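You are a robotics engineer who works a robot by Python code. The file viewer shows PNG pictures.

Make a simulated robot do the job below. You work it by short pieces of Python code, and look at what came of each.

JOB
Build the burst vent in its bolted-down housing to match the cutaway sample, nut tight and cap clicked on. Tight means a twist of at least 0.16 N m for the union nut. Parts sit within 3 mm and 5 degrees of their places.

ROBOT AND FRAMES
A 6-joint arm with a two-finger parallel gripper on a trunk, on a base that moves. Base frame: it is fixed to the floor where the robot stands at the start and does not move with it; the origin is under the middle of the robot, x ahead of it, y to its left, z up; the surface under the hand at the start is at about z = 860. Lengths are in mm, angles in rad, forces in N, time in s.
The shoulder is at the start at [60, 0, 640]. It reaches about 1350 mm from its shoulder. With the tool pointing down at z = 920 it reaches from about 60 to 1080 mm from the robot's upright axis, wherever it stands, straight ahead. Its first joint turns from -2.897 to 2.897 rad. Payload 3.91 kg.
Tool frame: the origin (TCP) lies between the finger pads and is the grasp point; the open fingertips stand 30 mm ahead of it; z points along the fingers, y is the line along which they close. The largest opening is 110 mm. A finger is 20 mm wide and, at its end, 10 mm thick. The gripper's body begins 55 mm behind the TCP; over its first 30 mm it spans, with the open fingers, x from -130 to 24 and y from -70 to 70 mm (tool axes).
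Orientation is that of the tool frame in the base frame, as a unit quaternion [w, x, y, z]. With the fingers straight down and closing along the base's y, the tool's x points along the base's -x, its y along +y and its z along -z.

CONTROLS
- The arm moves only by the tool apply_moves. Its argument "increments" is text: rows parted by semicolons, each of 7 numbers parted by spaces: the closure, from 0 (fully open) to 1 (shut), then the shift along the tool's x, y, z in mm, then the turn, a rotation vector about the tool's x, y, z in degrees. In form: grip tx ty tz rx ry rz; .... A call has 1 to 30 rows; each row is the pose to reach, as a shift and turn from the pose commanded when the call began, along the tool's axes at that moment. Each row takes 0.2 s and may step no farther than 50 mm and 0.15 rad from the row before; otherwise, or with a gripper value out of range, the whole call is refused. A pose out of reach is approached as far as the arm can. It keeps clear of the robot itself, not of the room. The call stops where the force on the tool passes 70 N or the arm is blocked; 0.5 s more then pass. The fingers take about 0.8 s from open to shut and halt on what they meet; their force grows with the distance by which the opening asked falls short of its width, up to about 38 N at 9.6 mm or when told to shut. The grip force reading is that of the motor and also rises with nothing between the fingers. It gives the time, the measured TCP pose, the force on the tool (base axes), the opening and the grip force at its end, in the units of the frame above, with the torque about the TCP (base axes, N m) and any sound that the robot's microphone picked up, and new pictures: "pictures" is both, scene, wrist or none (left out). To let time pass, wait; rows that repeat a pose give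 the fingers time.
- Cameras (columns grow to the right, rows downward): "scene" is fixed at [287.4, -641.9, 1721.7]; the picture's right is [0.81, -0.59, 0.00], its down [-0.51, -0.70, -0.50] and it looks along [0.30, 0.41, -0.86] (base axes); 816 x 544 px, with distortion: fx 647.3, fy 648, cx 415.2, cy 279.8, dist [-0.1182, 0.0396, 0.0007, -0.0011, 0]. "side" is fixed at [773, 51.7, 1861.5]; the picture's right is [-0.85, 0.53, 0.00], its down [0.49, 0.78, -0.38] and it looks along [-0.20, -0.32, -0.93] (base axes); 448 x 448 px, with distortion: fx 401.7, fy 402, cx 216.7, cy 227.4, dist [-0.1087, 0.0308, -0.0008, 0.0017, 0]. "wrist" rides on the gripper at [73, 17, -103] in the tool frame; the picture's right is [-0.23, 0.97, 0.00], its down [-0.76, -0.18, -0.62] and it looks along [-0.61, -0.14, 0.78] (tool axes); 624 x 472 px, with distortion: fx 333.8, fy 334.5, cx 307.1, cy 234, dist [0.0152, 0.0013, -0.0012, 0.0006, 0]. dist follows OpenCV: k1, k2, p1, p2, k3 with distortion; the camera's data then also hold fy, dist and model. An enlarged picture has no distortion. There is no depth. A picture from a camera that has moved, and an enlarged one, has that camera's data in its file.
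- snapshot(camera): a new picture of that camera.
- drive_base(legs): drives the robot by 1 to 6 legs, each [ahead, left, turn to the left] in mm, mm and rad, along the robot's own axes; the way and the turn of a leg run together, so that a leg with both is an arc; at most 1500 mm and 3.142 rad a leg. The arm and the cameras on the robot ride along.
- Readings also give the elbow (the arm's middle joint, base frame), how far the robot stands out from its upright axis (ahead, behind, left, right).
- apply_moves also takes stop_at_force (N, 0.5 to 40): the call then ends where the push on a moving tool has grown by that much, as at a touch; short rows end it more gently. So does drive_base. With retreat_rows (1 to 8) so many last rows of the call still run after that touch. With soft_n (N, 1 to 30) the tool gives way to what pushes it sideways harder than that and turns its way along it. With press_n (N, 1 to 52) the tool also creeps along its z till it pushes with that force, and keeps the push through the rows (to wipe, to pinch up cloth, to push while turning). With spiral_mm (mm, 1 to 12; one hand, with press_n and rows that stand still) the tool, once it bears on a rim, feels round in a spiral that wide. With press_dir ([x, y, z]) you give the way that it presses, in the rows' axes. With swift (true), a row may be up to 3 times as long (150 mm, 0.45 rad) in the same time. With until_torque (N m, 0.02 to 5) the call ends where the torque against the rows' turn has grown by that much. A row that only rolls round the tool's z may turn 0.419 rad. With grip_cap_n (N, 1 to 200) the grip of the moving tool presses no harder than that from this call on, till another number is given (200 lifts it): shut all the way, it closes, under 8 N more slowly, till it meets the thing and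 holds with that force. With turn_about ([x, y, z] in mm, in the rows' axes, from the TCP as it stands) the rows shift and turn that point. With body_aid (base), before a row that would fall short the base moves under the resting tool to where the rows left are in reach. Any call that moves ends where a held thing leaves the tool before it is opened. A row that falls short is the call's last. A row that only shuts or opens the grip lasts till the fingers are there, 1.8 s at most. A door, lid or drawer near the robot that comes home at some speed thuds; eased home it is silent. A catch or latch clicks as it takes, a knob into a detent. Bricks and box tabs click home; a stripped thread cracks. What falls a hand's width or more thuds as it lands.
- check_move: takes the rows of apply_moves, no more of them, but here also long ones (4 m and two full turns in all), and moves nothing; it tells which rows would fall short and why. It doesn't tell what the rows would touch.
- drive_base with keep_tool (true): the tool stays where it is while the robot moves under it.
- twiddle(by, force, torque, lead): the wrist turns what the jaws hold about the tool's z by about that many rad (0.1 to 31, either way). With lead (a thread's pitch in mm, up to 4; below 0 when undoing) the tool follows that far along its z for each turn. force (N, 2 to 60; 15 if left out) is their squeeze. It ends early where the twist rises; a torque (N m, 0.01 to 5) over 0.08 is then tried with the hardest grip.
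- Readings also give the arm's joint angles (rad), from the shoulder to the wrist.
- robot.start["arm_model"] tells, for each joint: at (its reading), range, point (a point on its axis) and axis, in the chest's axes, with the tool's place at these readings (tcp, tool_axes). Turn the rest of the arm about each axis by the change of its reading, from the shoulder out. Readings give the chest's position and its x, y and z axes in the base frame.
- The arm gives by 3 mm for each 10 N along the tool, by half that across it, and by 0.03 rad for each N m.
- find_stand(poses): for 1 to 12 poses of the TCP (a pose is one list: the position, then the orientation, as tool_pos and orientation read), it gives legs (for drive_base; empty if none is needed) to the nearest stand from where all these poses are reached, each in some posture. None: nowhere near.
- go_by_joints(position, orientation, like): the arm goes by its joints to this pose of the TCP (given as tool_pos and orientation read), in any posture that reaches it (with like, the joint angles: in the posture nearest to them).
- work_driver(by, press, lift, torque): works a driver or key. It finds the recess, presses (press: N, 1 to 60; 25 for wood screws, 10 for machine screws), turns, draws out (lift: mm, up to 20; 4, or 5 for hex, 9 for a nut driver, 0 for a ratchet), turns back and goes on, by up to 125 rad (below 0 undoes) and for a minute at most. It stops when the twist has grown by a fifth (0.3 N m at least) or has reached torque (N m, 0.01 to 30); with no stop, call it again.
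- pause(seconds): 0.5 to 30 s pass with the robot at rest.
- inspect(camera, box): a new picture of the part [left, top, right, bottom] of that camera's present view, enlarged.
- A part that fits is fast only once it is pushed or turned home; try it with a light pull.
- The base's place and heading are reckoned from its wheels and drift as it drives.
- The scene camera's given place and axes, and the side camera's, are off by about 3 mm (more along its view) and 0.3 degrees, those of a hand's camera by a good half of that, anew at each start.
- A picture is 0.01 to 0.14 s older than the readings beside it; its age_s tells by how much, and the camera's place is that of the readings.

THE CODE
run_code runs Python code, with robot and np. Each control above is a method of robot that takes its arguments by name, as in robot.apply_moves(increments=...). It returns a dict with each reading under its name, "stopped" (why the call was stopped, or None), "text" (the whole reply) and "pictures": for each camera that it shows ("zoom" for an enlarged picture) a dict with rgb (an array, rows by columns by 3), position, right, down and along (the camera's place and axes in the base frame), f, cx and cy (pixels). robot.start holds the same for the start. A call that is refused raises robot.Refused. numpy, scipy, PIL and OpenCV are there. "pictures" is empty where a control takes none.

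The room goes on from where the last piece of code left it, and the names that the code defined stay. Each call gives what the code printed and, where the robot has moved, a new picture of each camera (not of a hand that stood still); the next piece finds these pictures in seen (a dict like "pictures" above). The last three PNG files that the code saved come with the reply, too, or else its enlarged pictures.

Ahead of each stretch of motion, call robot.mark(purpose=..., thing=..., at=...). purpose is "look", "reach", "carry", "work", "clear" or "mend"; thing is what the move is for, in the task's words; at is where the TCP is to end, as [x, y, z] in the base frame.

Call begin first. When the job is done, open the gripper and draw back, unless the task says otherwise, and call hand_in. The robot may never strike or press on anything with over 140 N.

Request:
begin()

```text
The code runs in /workdir/runs/start0.
clock: 0.0
tool_pos: [568.7, -169.7, 1192.4]
orientation: [-0.002, 0.0, 1.0, 0.0]
wrist_force: [-0.2, 0.2, -0.2]
wrist_torque: [0.02, 0.0, 0.0]
width: 110.0
grip_force: 0.0
joint angles: [0.323, -0.061, 0.0, 1.412, 0.0, 1.789, -0.323]
elbow: [69.2, -1.9, 1233.6]
robot x, y, heading: [-1.4, -1.6, 0.002]
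stands out: [702.0, 305.0, 305.0, 305.0]
chest position: [62.0, -1.1, 640.2]
chest axes: [[1.0, 0.0, -0.0026], [0.0, 1.0, 0.0005], [0.0026, -0.0005, 1.0]]
at 0 s; pictures: scene, wrist, side
```

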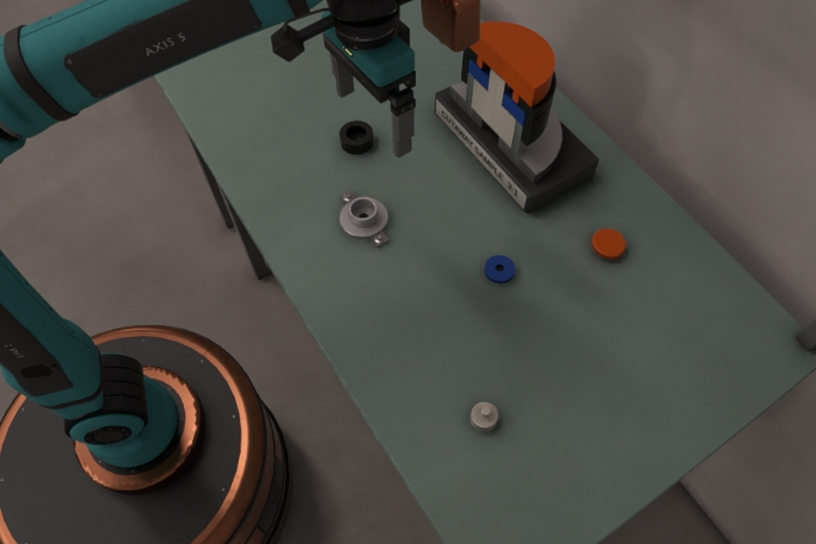

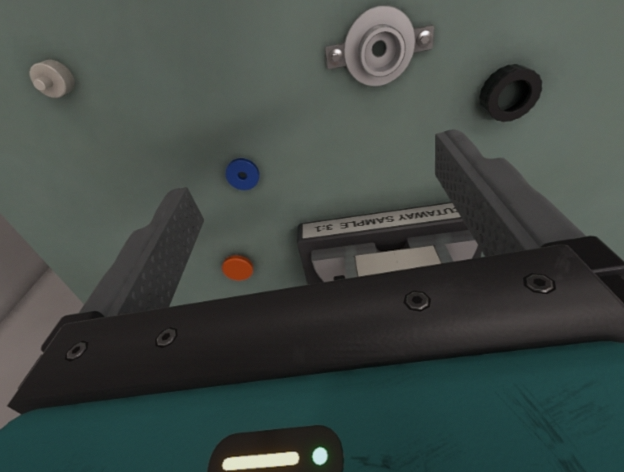

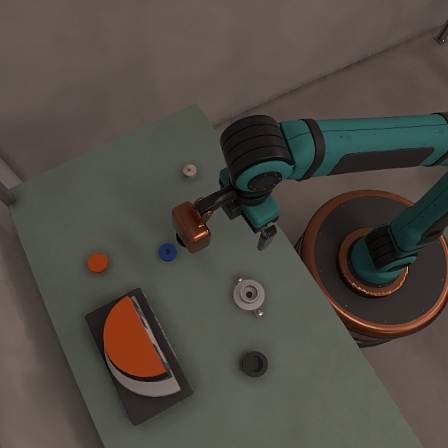

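```python
from PIL import Image
import json
print(robot.start.keys())
print(robot.start['arm_model'])
print({k:(v if k!='rgb' else v.shape) for k,v in robot.start['pictures']['scene'].items()})
def zoom(cam,box,name):
    r=robot.inspect(camera=cam,box=box)
    p=r['pictures']['zoom']
    Image.fromarray(p['rgb']).save(name+'.png')
    return p
z1=zoom('scene',[420,10,620,220],'z_sample')
print({k:(v if k!='rgb' else v.shape) for k,v in z1.items()})
z2=zoom('scene',[450,30,570,160],'z_sample2')
z3=zoom('wrist',[290,190,490,300],'z_sample3')
```

```text
dict_keys(['stopped', 'text', 'clock', 'tool_pos', 'orientation', 'wrist_force', 'wrist_torque', 'width', 'grip_force', 'joint angles', 'elbow', 'robot x, y, heading', 'stands out', 'chest position', 'chest axes', 'pictures', 'arm_model'])
{'at': [0.32236, -0.06196, 0.0, 1.41232, 0.00052, 1.78966, -0.32219], 'range': [[-2.86234, 2.86234], [-1.46608, 2.05949], [0.0, 0.0], [0.03491, 2.56563], [-2.86234, 2.86234], [-2.00713, 2.00713], [-3.00197, 3.00197]], 'point': [[-1.3, 0.3, -149.3], [-1.6, 0.3, 0.7], [-12.5, 3.9, 178.1], [5.8, -2.3, 595.2], [158.1, -53.2, 679.0], [502.3, -168.2, 761.3], [502.6, -168.2, 691.3]], 'axis': [[0.0026, -0.0005, -1.0], [0.3168, 0.9485, 0.0003], [0.0, 0.0, 0.0], [0.3168, 0.9485, 0.0003], [0.925, -0.309, 0.2212], [0.3167, 0.9485, 0.0007], [0.0042, -0.0006, -1.0]], 'slides': [False, False, False, False, False, False, False], 'tcp': [503.1, -168.3, 556.3], 'tool_axes': [[-1.0, 0.0, -0.0042], [0.0, 1.0, -0.0006], [0.0042, -0.0006, -1.0]]}
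{'position': array([ 287.4, -641.9, 1721.7]), 'right': array([ 0.8087, -0.5882,  0.    ]), 'down': array([-0.5085, -0.699 , -0.5028]), 'along': array([ 0.2958,  0.4066, -0.8644]), 'f': 647.3, 'cx': 415.2, 'cy': 279.8, 'fy': 648.0, 'dist': array([-0.1182,  0.0396,  0.0007, -0.0011,  0.    ]), 'model': 'radial', 'age_s': 0.134, 'rgb': (544, 816, 3)}
{'position': array([ 287.4, -641.9, 1721.7]), 'right': array([ 0.8087, -0.5882,  0.    ]), 'down': array([-0.5085, -0.699 , -0.5028]), 'along': array([ 0.2958,  0.4066, -0.8644]), 'f': 1602.3, 'cx': 139.7, 'cy': 689.8, 'age_s': 0.134, 'rgb': (542, 816, 3)}
at 0 s; pictures: z_sample.png, z_sample2.png, z_sample3.png
```

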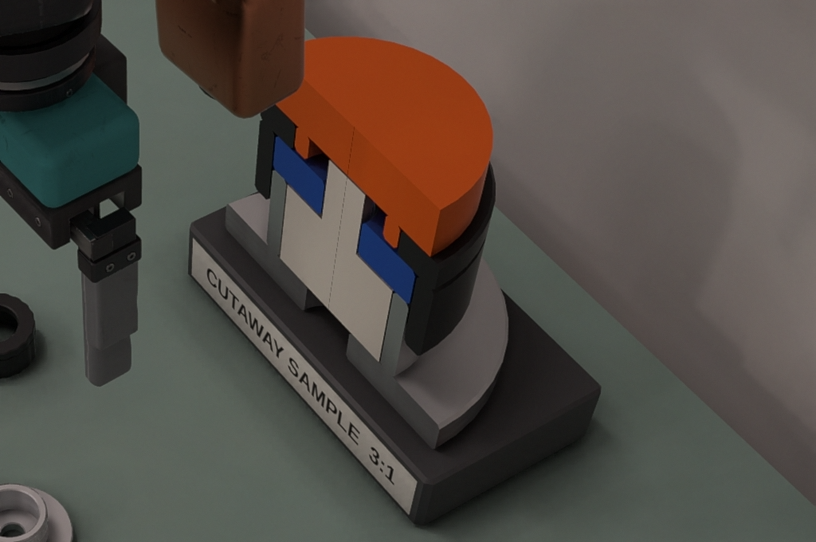

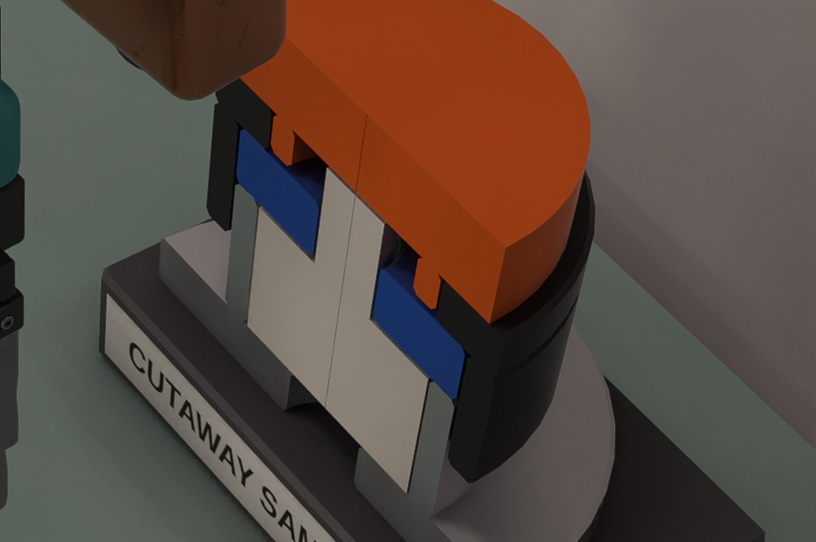

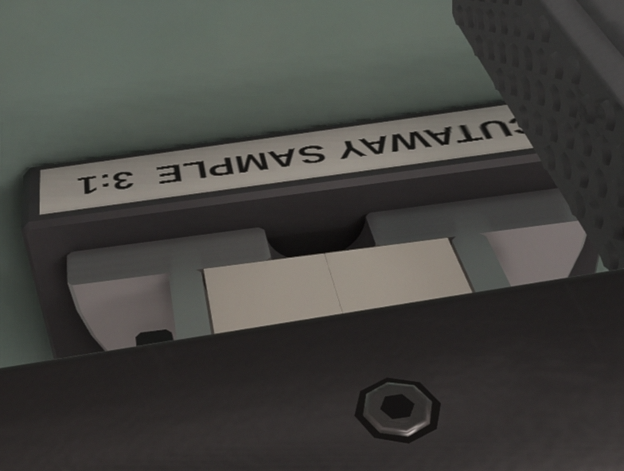

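```python
Z={}
sc={'nut':(356,137),'house':(364,217),'blue':(500,268),'cap':(609,244),'plug':(484,416)}
sd={'nut':(254,364),'house':(249,295),'blue':(167,252),'cap':(97,262),'plug':(190,171)}
wr={'nut':(511,93),'house':(380,47),'blue':(242,174),'cap':(238,267),'plug':(52,79)}
def zs(cam,c,h):
    p=robot.inspect(camera=cam,box=[c[0]-h[0],c[1]-h[1],c[0]+h[0],c[1]+h[1]])['pictures']['zoom']
    return p
for k in sc:
    Z['scene',k]=zs('scene',sc[k],(48,32))
    Z['side',k]=zs('side',sd[k],(28,28))
    Z['wrist',k]=zs('wrist',wr[k],(52,40) if k!='house' else (61,46))
for cam in ['scene','side','wrist']:
    ims=[Z[cam,k]['rgb'] for k in sc]
    print([i.shape for i in ims],[Z[cam,k]['f'] for k in sc])
    H=max(i.shape[0] for i in ims);W=max(i.shape[1] for i in ims)
    M=np.zeros((2*H,3*W,3),np.uint8)
    for j,i in enumerate(ims):
        M[(j//3)*H:(j//3)*H+i.shape[0],(j%3)*W:(j%3)*W+i.shape[1]]=i
    Image.fromarray(M).save(f'm_{cam}.png')
```

```text
[(542, 816, 3), (542, 816, 3), (542, 816, 3), (542, 816, 3), (542, 816, 3)] [5340.2, 5442.4, 5449.9, 5297.1, 5347.3]
[(448, 448, 3), (448, 448, 3), (448, 448, 3), (448, 448, 3), (448, 448, 3)] [3071.7, 3172.3, 3182.2, 3085.7, 3187.2]
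[(471, 624, 3), (471, 624, 3), (471, 624, 3), (471, 624, 3), (471, 624, 3)] [1979.3, 1717.9, 1975.3, 1969.3, 1983.3]
at 0 s; pictures: m_side.png, m_wrist.png
```

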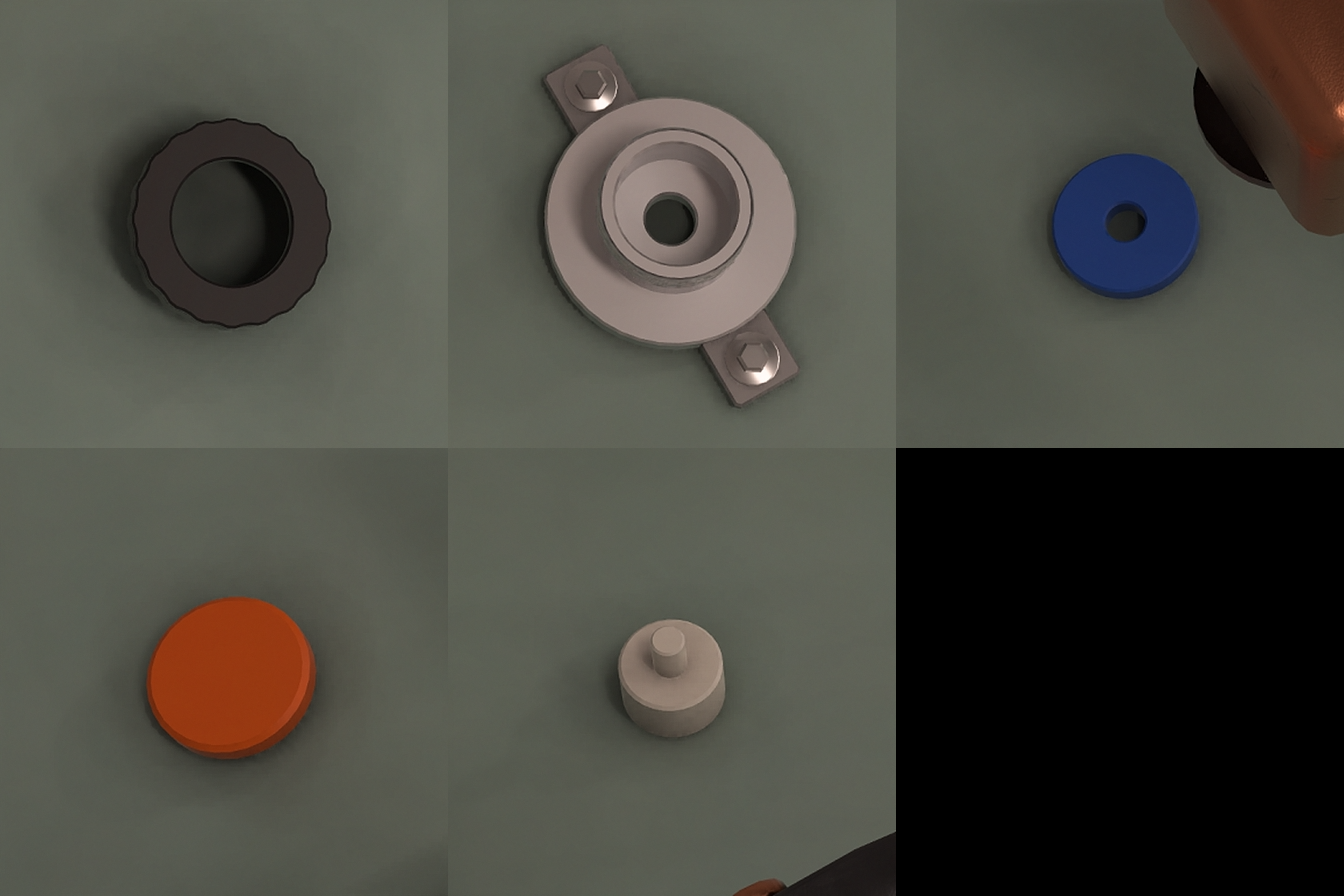

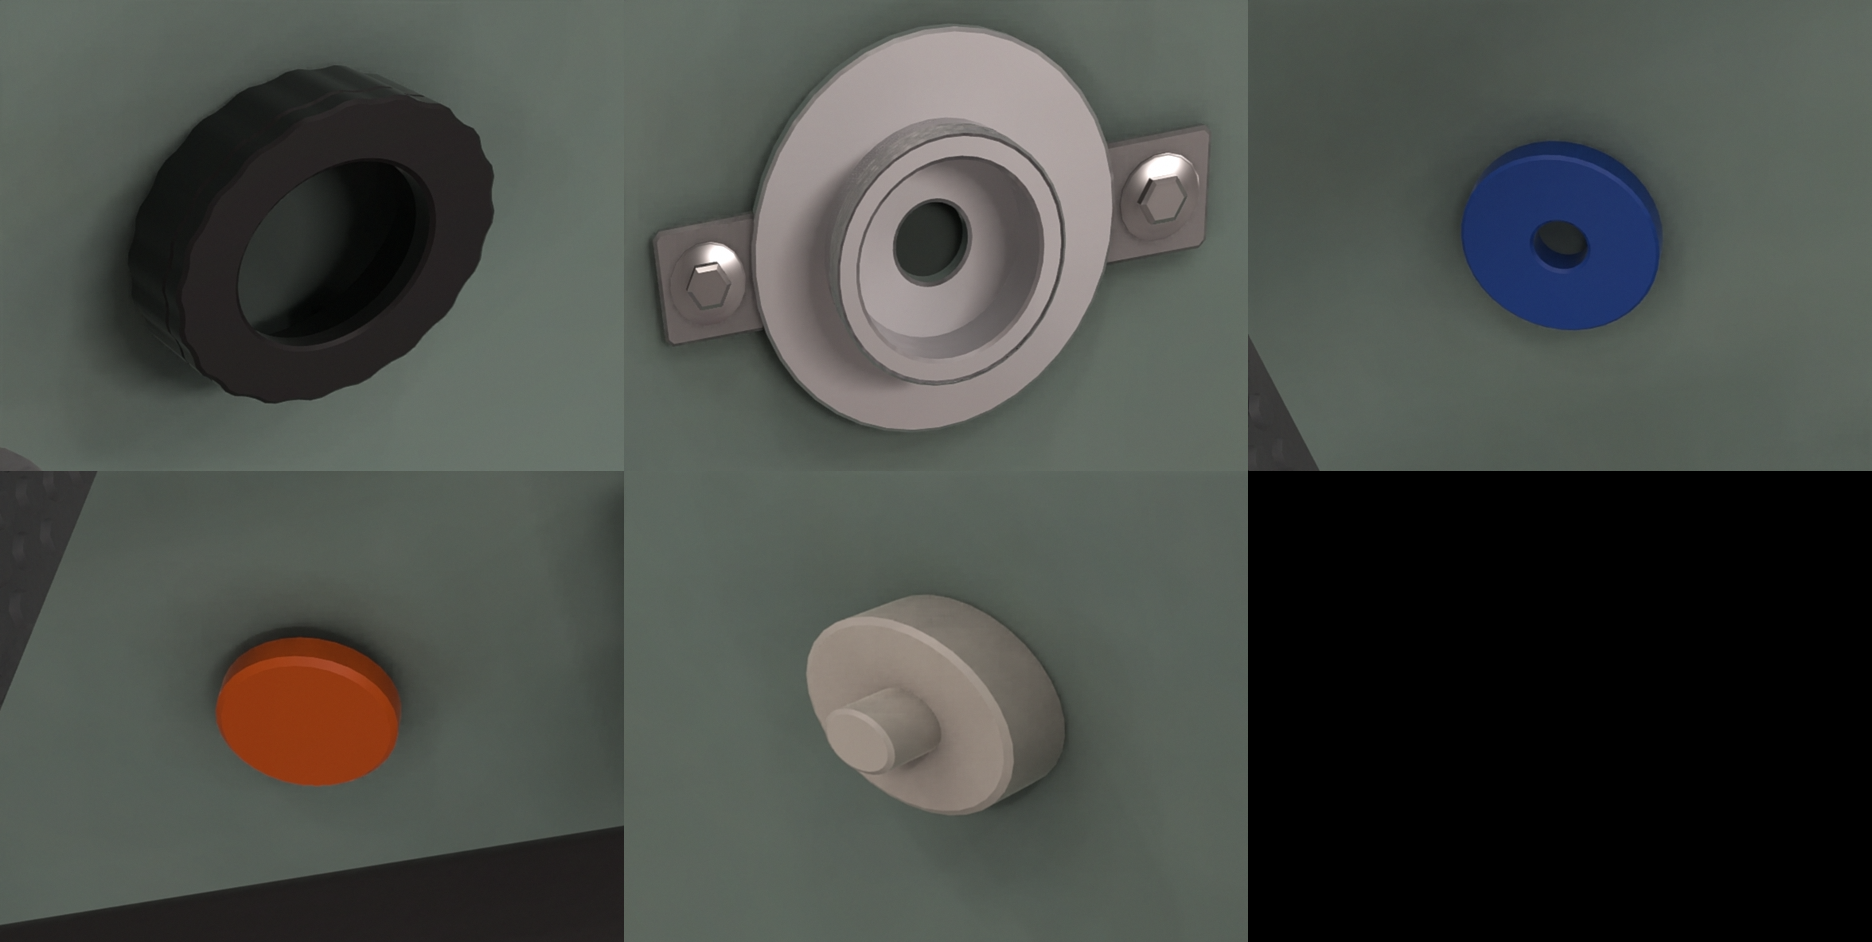

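View /workdir/runs/start0/m_scene.png

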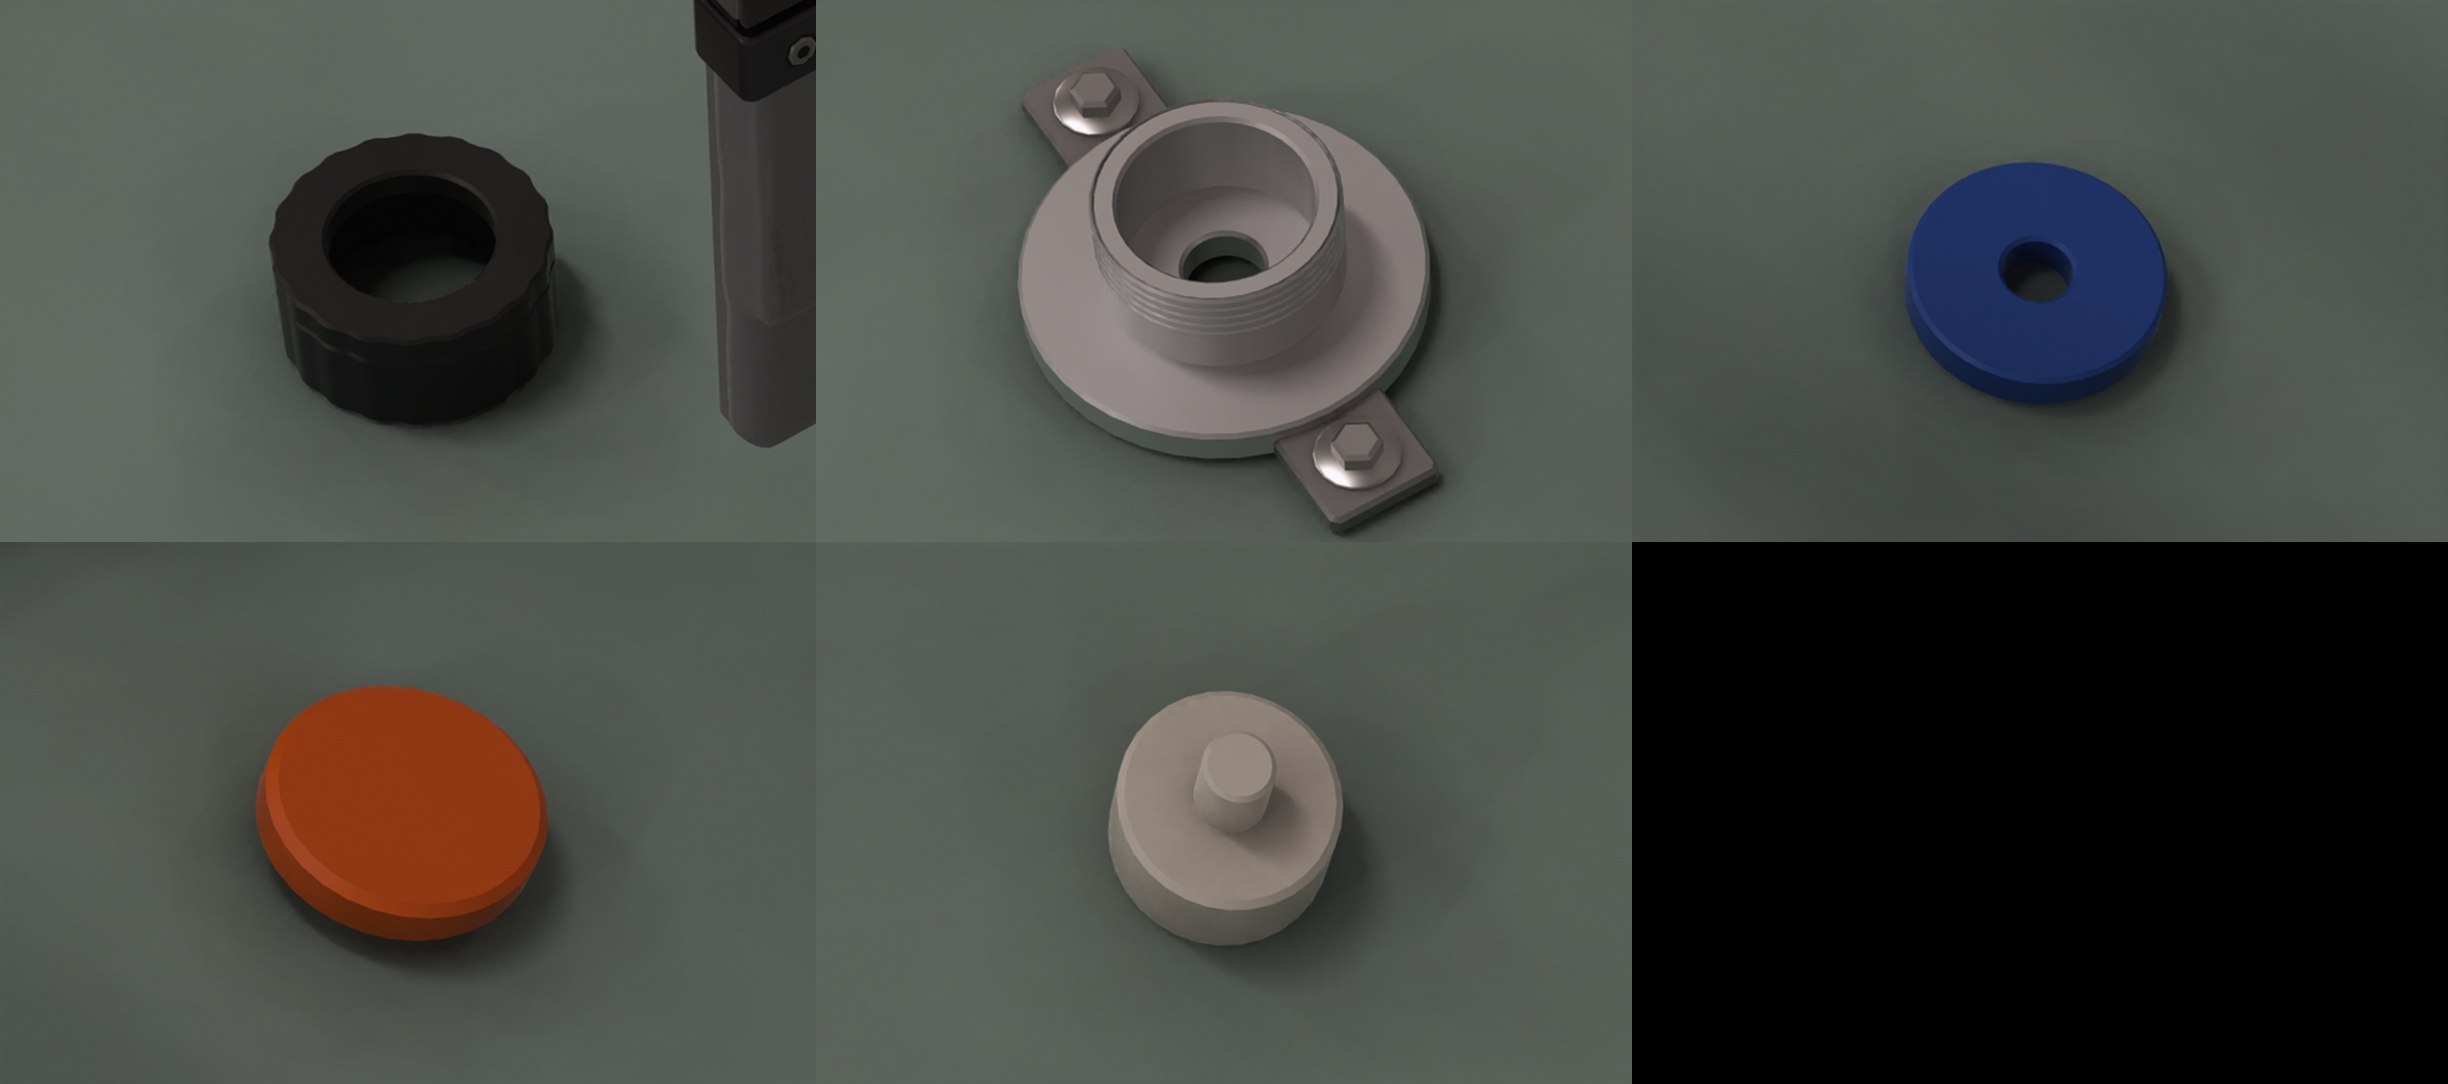

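```python
import cv2
from scipy.optimize import least_squares
from scipy.spatial.transform import Rotation as Rot
def ray(p,u,v):
    if 'dist' in p:
        K=np.array([[p['f'],0,p['cx']],[0,p.get('fy',p['f']),p['cy']],[0,0,1]])
        x,y=cv2.undistortPoints(np.array([[[u,v]]],float),K,np.array(p['dist']))[0,0]
    else:
        x=(u-p['cx'])/p['f'];y=(v-p['cy'])/p.get('fy',p['f'])
    d=p['right']*x+p['down']*y+p['along']
    return np.array(p['position']),d/np.linalg.norm(d)
def proj(p,P):
    P=np.atleast_2d(P)-p['position']
    x=P@p['right'];y=P@p['down'];z=P@p['along']
    x=x/z;y=y/z
    if 'dist' in p:
        k1,k2,p1,p2,k3=p['dist'];r2=x*x+y*y
        s=1+k1*r2+k2*r2**2+k3*r2**3
        x,y=x*s+2*p1*x*y+p2*(r2+2*x*x),y*s+p1*(r2+2*y*y)+2*p2*x*y
    return np.stack([p['cx']+p['f']*x,p['cy']+p.get('fy',p['f'])*y],1)
def tri(obs):
    A=np.zeros((3,3));b=np.zeros(3);rs=[]
    for p,u,v in obs:
        o,d=ray(p,u,v);M=np.eye(3)-np.outer(d,d);A+=M;b+=M@o;rs.append((o,M))
    X=np.linalg.solve(A,b)
    return X,[round(float(np.linalg.norm(M@(X-o))),1) for o,M in rs]
def onz(p,u,v,z):
    o,d=ray(p,u,v);return o+d*(z-o[2])/d[2]
np.set_printoptions(precision=2,suppress=True)
pts={'nut':[(411,236),(231,222),(337,254)],
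'house':[(1216-816,199),(677-448,204),(951-624,258)],
'blue':[(2037-1632,269),(1126-896,221),(1560-1248,246)],
'cap':[(408,794-542),(229,672-448),(308,725-471)],
'plug':[(1239-816,765-542),(668-448,640-448),(858-624,742-471)]}
for k,v in pts.items():
    obs=[(Z[c,k],*uv) for c,uv in zip(['scene','side','wrist'],v)]
    print(k,*tri(obs),'| sc+wr',*tri([obs[0],obs[2]]),'| sc+sd',*tri(obs[:2]))
# cutaway
a=onz(z1,189,275,860);b=onz(z1,420,526,860);print(a,b,np.linalg.norm(a-b))
```

```text
nut [668.9   56.82 881.77] [3.0, 1.5, 3.7] | sc+wr [677.54  70.98 861.46] [2.0, 2.0] | sc+sd [668.3   55.89 878.56] [0.8, 0.8]
house [585.5  -90.62 884.85] [1.8, 2.1, 3.2] | sc+wr [588.02 -85.96 875.43] [0.8, 0.8] | sc+sd [584.78 -92.31 884.41] [0.9, 0.9]
blue [ 702.66 -298.4   864.24] [2.4, 2.3, 2.4] | sc+wr [ 703.2  -297.19  862.16] [2.0, 2.0] | sc+sd [ 701.67 -299.43  864.33] [2.0, 2.0]
cap [ 872.61 -367.52  873.04] [2.9, 2.4, 2.2] | sc+wr [ 872.31 -366.42  872.3 ] [2.2, 2.2] | sc+sd [ 871.87 -368.46  872.5 ] [2.4, 2.4]
plug [ 530.74 -471.72  892.78] [2.1, 2.8, 1.6] | sc+wr [ 530.43 -470.41  891.61] [1.0, 1.0] | sc+sd [ 530.27 -472.16  894.91] [2.2, 2.2]
[818.24  26.42 860.  ] [ 805.96 -244.27  860.  ] 270.9616319570406
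at 0 s; pictures: none, as the robot has not moved
```

```python
zs1=zoom('side',[80,280,200,430],'z_side_sample')
zs2=zoom('scene',[425,40,575,200],'z_scene_sample')
zs3=zoom('wrist',[290,200,490,290],'z_wr_sample')
```

```text
at 0 s; pictures: z_side_sample.png, z_scene_sample.png, z_wr_sample.png
```

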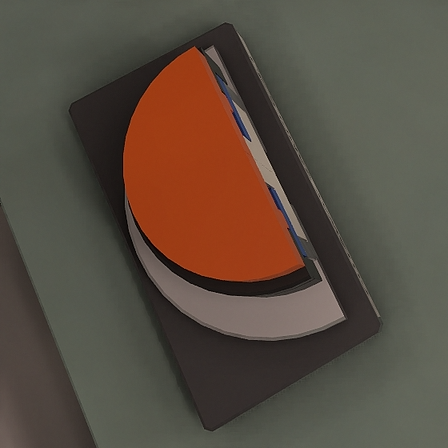

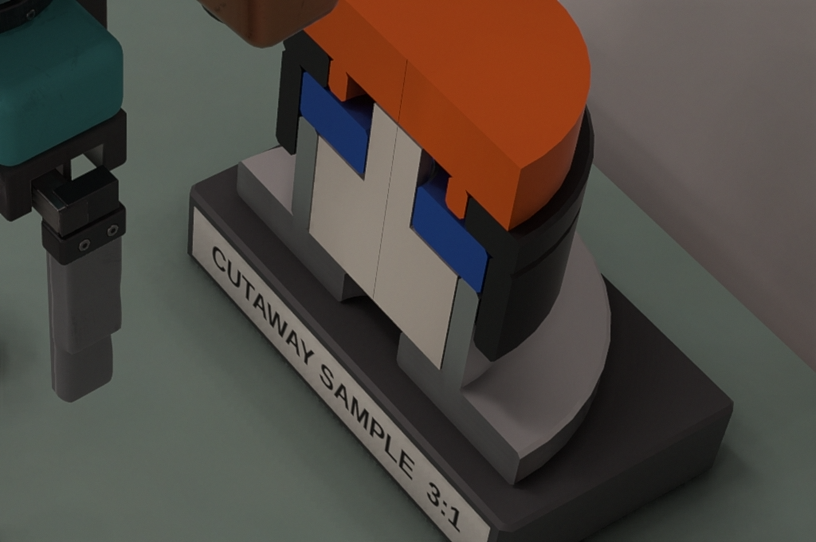

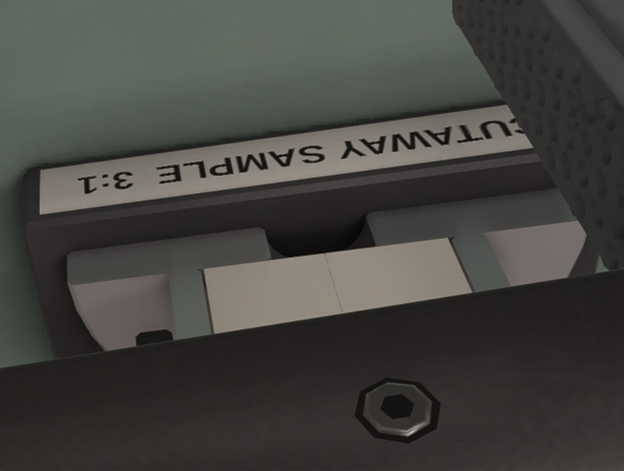

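```python
A,e=tri([(zs2,442,369),(zs3,203,269)]);print(A,e)
B,e=tri([(zs2,310,233),(zs3,450,237)]);print(B,e)
C,e=tri([(zs2,519,459),(zs3,68,283),(zs1,205,50)]);print(C,e)
D,e=tri([(zs2,240,161),(zs1,343,320)]);print(D,e)
u=(a-b);u[2]=0;u/=np.linalg.norm(u);print(u,(B-A)/np.linalg.norm(B-A),(D-C)/np.linalg.norm(D-C),np.linalg.norm(D-C))
O=(A+B)/2
S=5 # px per sample mm => 15 px per real mm
xs=np.arange(-120,120,1/S);zsr=np.arange(135,-30,-1/S)
X,ZZ=np.meshgrid(xs,zsr)
P=O+(-X.reshape(-1,1))*u+ZZ.reshape(-1,1)*np.array([0,0,1])
uv=proj(zs2,P).astype(np.float32)
im=cv2.remap(zs2['rgb'],uv[:,0].reshape(X.shape),uv[:,1].reshape(X.shape),cv2.INTER_CUBIC)
im=(255*(im/255.)**0.6).astype(np.uint8)
for r in range(-40,41,5):
    c=int((r*3+120)*S);cv2.line(im,(c,0),(c,15),(255,255,0),1);cv2.putText(im,str(r),(c-8,30),0,0.45,(255,255,0),1)
for h in range(-10,45,5):
    c=int((135-h*3)*S);cv2.line(im,(0,c),(15,c),(255,255,0),1);cv2.putText(im,str(h),(18,c+4),0,0.45,(255,255,0),1)
Image.fromarray(im).save('rect.png')
```

```text
[ 833.74 -159.4   928.39] [2.4, 2.4]
[840.91 -46.46 926.34] [3.4, 3.4]
[ 834.06 -224.26  922.81] [5.8, 1.6, 4.9]
[843.52  14.65 923.29] [1.9, 1.9]
[0.05 1.   0.  ] [ 0.06  1.   -0.02] [0.04 1.   0.  ] 239.10125885743736
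at 0 s; pictures: rect.png
```

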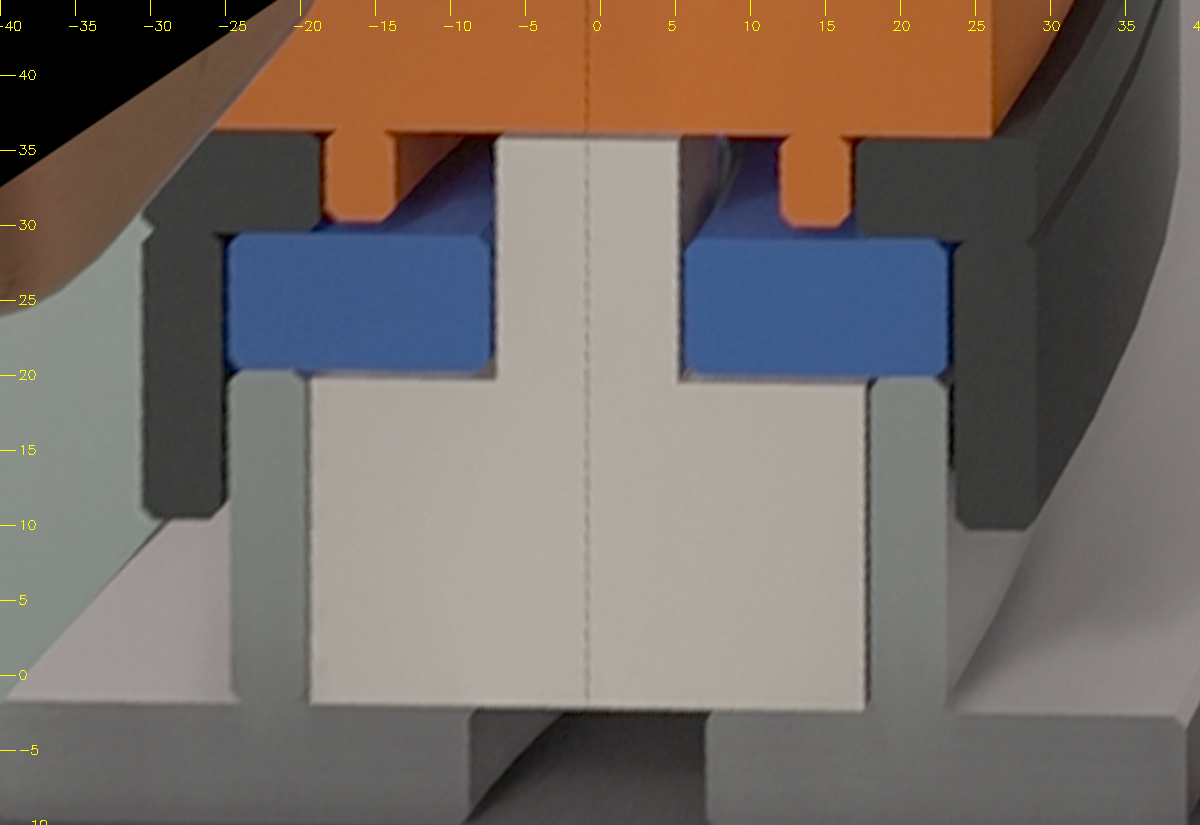

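```python
print(repr(robot.start['orientation']),repr(robot.start['tool_pos']))
def Rq(q): return Rot.from_quat([q[1],q[2],q[3],q[0]])
R0=Rot.from_matrix(np.array([[-1,0,0],[0,1,0],[0,0,-1.]]))
def Ryaw(deg): return Rot.from_euler('z',deg,degrees=True)*R0
last=robot.start
def yaw_of(R):
    return (R*R0.inv()).as_euler('ZYX',degrees=True)
def show(r):
    print('t',r['clock'],'pos',np.array(r['tool_pos']),'ypr',yaw_of(Rq(r['orientation'])),'F',np.array(r['wrist_force']),'T',list(r['wrist_torque']),'w',r['width'],'gf',r['grip_force'],'stop',r['stopped'],'j',np.array(r['joint angles']))
def g_of(w): return float(np.clip(1-w/110,0,1))
cmd={'p':np.array(robot.start['tool_pos'],float),'yaw':0.,'g':0.}
def rows_from(poses):
    Rc=Ryaw(cmd['yaw']);out=[]
    for p,yaw,g in poses:
        t=Rc.inv().apply(np.array(p)-cmd['p']);rz=-(yaw-cmd['yaw'])
        out.append(f"{g:.4f} {t[0]:.2f} {t[1]:.2f} {t[2]:.2f} 0 0 {rz:.3f}")
    return '; '.join(out)
def path(ctrl,yaw=None,g=None,vmax=42,gspan=(0,0.7),nmin=3):
    # Bezier through control points, eased ends
    P=np.array([cmd['p']]+[np.array(c,float) for c in ctrl]);n=len(P)-1
    from math import comb
    t=np.linspace(0,1,400)[:,None]
    C=sum(comb(n,i)*t**i*(1-t)**(n-i)*P[i] for i in range(n+1))
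    s=np.r_[0,np.cumsum(np.linalg.norm(np.diff(C,axis=0),axis=1))];L=s[-1]
    yaw=cmd['yaw'] if yaw is None else yaw;g=cmd['g'] if g is None else g
    for N in range(nmin,31):
        k=(np.arange(N)+.5)/N;v=np.minimum(1,np.minimum(k/0.25,(1-k)/0.35));v=np.sin(v*np.pi/2);v/=v.sum()
        if v.max()*L<=vmax and v.max()*abs(yaw-cmd['yaw'])<=8.2:break
    f=np.cumsum(v);out=[]
    for fi in f:
        p=np.array([np.interp(fi*L,s,C[:,j]) for j in range(3)])
        fg=np.clip((fi-gspan[0])/(gspan[1]-gspan[0]),0,1)
        out.append((p,cmd['yaw']+fi*(yaw-cmd['yaw']),cmd['g']+fg*(g-cmd['g'])))
    return out
log=[]
def run(poses,**kw):
    global last
    r=robot.apply_moves(increments=rows_from(poses),**kw)
    cmd['p'],cmd['yaw'],cmd['g']=np.array(poses[-1][0],float),poses[-1][1],poses[-1][2]
    last=r;log.append((dict(cmd),{k:v for k,v in r.items() if k!='pictures'}));show(r);print('cmd',cmd)
    return r
pl=path([[535,-440,1100],[530.5,-471,1030],[530.5,-471,950]],g=g_of(40))
print(len(pl));print(robot.check_move(increments=rows_from(pl))['text'])
for P in [[872,-367,890],[669,57,890],[702,-298,888],[585,-90,915]]:
    print(robot.find_stand(poses=[P+[0,0,1,0]])['text'])
```

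```text
[-0.002, 0.0, 1.0, 0.0] [568.7, -169.7, 1192.4]
13
every row is in reach
legs: [[75.0, -75.0, 0.0]]
legs: []
legs: []
legs: []
at 0 s; pictures: scene, wrist, side
```

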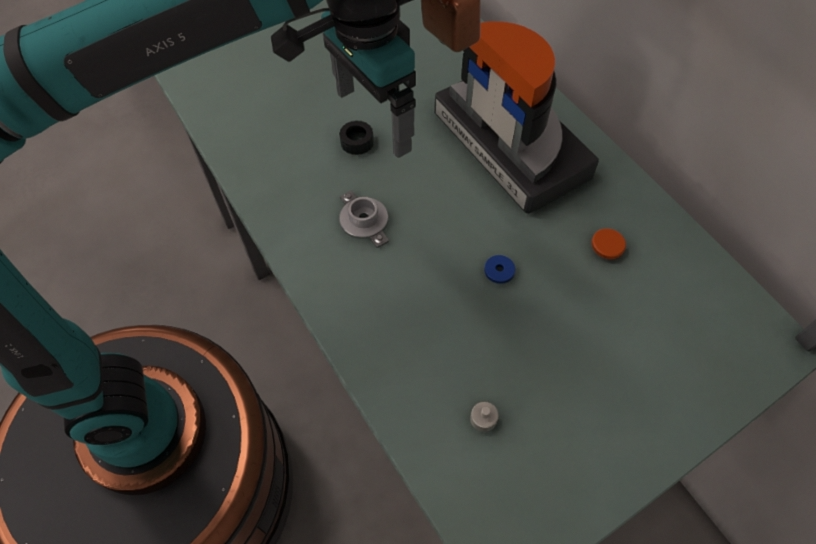

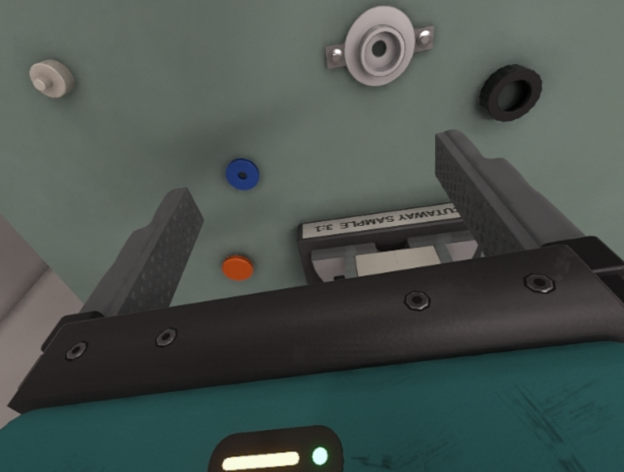

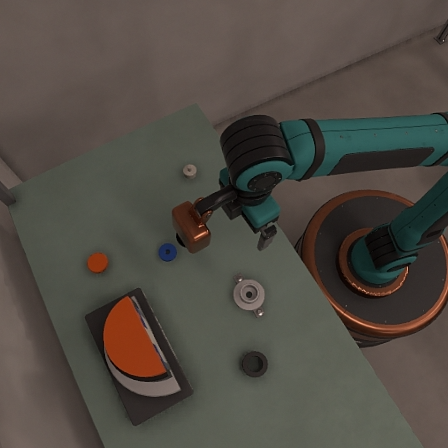

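```python
for P in [[872,-367,890],[872,-367,960]]:
    print(robot.check_move(increments=rows_from([(P,0,0)]))['text'])
W0=robot.snapshot(camera='wrist')['pictures']['wrist']
FZ0=[zs('wrist',(180,215),(52,40)),zs('wrist',(460,160),(52,40))]
robot.mark(purpose='reach',thing='white plug',at=[530.5,-471,910])
r=run(pl)
print(r['text'])
```

```text
every row is in reach
every row is in reach
t 4.1 pos [ 529.5 -471.1  951.9] ypr [-0.    0.11 -0.11] F [ 0.5  0.3 -0.4] T [-0.01, 0.0, -0.01] w 39.9 gf 0.1 stop None j [ 0.79  0.12  0.    1.66  0.    1.36 -0.79]
cmd {'p': array([ 530.5, -471. ,  950. ]), 'yaw': np.float64(0.0), 'g': np.float64(0.6363636363636364)}
clock: 4.1
tool_pos: [529.5, -471.1, 951.9]
orientation: [-0.001, 0.0, 1.0, -0.001]
wrist_force: [0.5, 0.3, -0.4]
wrist_torque: [-0.01, 0.0, -0.01]
width: 39.9
grip_force: 0.1
joint angles: [0.787, 0.117, 0.0, 1.655, 0.0, 1.365, -0.787]
elbow: [140.1, -85.4, 1221.8]
joints allow a turn about the tool's z of: [3.665, -2.094]
robot x, y, heading: [-1.4, -1.6, 0.002]
stands out: [662.0, 305.0, 305.0, 534.0]
chest position: [62.3, -1.0, 639.4]
chest axes: [[1.0, 0.0, -0.0028], [0.0, 1.0, 0.0019], [0.0028, -0.0019, 1.0]]
at 4 s; pictures: scene, wrist, side, 032_zoom.png, 033_zoom.png
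```

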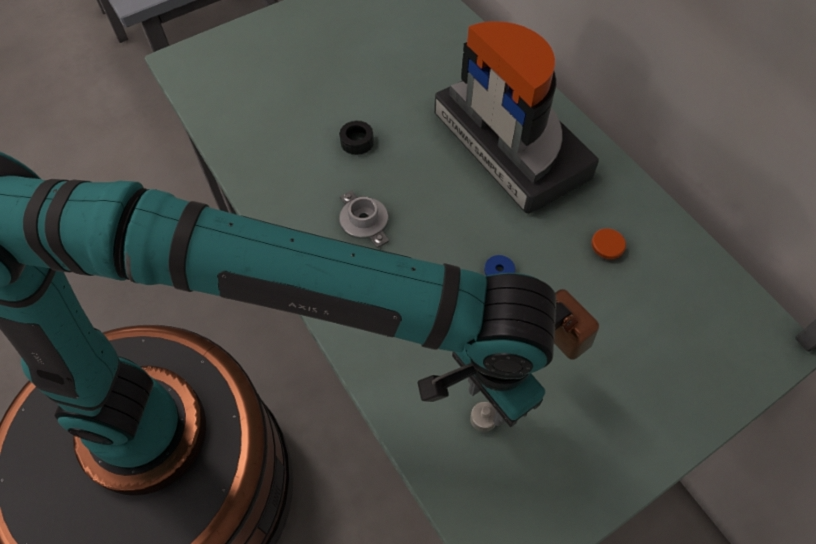

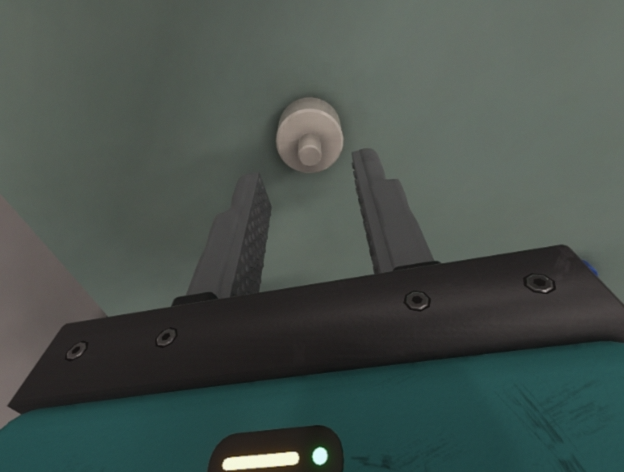

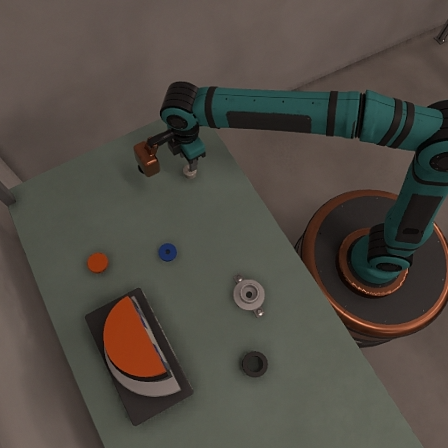

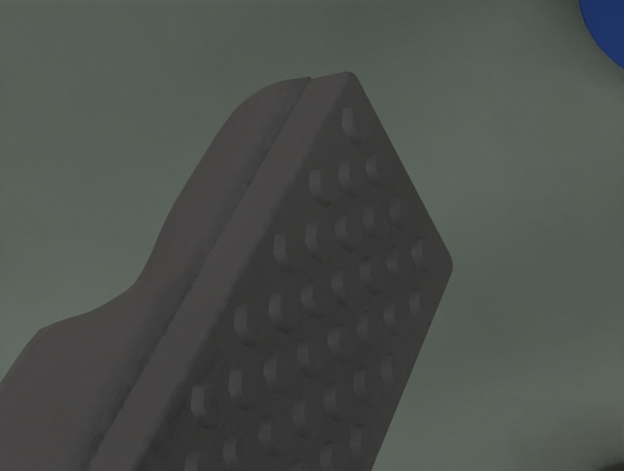

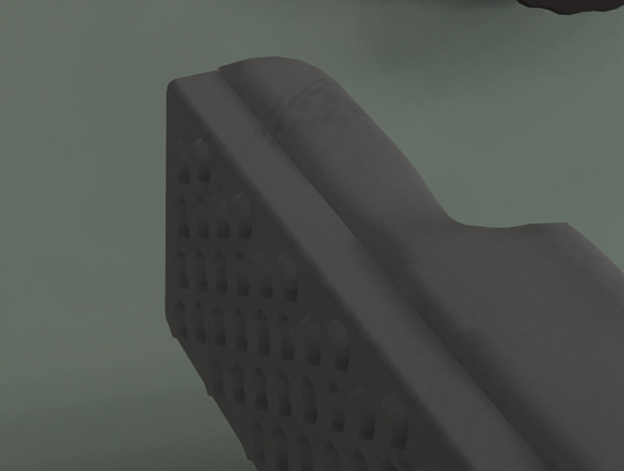

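```python
def tool_pts(r,pts):
    return np.array(r['tool_pos'])+Rq(r['orientation']).apply(np.array(pts,float))
def circ(c,R,n=72):
    a=np.linspace(0,2*np.pi,n,endpoint=False);return np.array(c)+np.stack([R*np.cos(a),R*np.sin(a),0*a],1)
def overlay(p,sets,name,gam=1,sc=1.5):
    im=(255*(p['rgb']/255.)**gam).astype(np.uint8)
    im=cv2.resize(im,None,fx=sc,fy=sc,interpolation=cv2.INTER_CUBIC)
    cols=[(255,255,0),(0,255,255),(255,0,255),(0,255,0),(255,80,80)]
    for i,P in enumerate(sets):
        for u,v in proj(p,P):
            if abs(u)<1e4 and abs(v)<1e4: cv2.circle(im,(int(round(((u+.5)*sc-.5)*16)),int(round(((v+.5)*sc-.5)*16))),18,cols[i%5],-1,cv2.LINE_AA,4)
    Image.fromarray(im).save(name+'.png')
def tips(r):
    w=r['width']/2
    return tool_pts(r,[[x,s*w,30] for s in(-1,1) for x in np.linspace(-10,10,11)]+[[10,s*w,z] for s in(-1,1) for z in np.linspace(0,30,16)])
r1=r
P1=zs('wrist',(310,160),(90,68))
P1b=zs('wrist',(310,135),(56,42))
S1=zs('scene',(484,405),(48,32));D1=zs('side',(190,165),(28,28))
X,e=tri([(Z['wrist','plug'],858-624,742-471)]+[(seen['wrist'],310,156.5)]);print(X,e)
c=np.array([530.5,-471,893])
for p,n in[(P1,'o1'),(S1,'o2'),(D1,'o3')]:
    overlay(p,[tips(r),circ(c,6.1,24),circ(c-[0,0,16],18.5)],n,0.7)
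print({k:v for k,v in P1.items() if k!='rgb'})
```

```text
[ 531.98 -469.16  894.66] [1.0, 1.0]
{'position': array([ 457.5, -453.3, 1055.5]), 'right': array([ 0.23,  0.97, -0.  ]), 'down': array([ 0.76, -0.18,  0.62]), 'along': array([ 0.61, -0.14, -0.78]), 'f': 1158.6, 'cx': 301.9, 'cy': 490.7, 'age_s': 0.129}
at 4 s; pictures: o1.png, o2.png, o3.png
```

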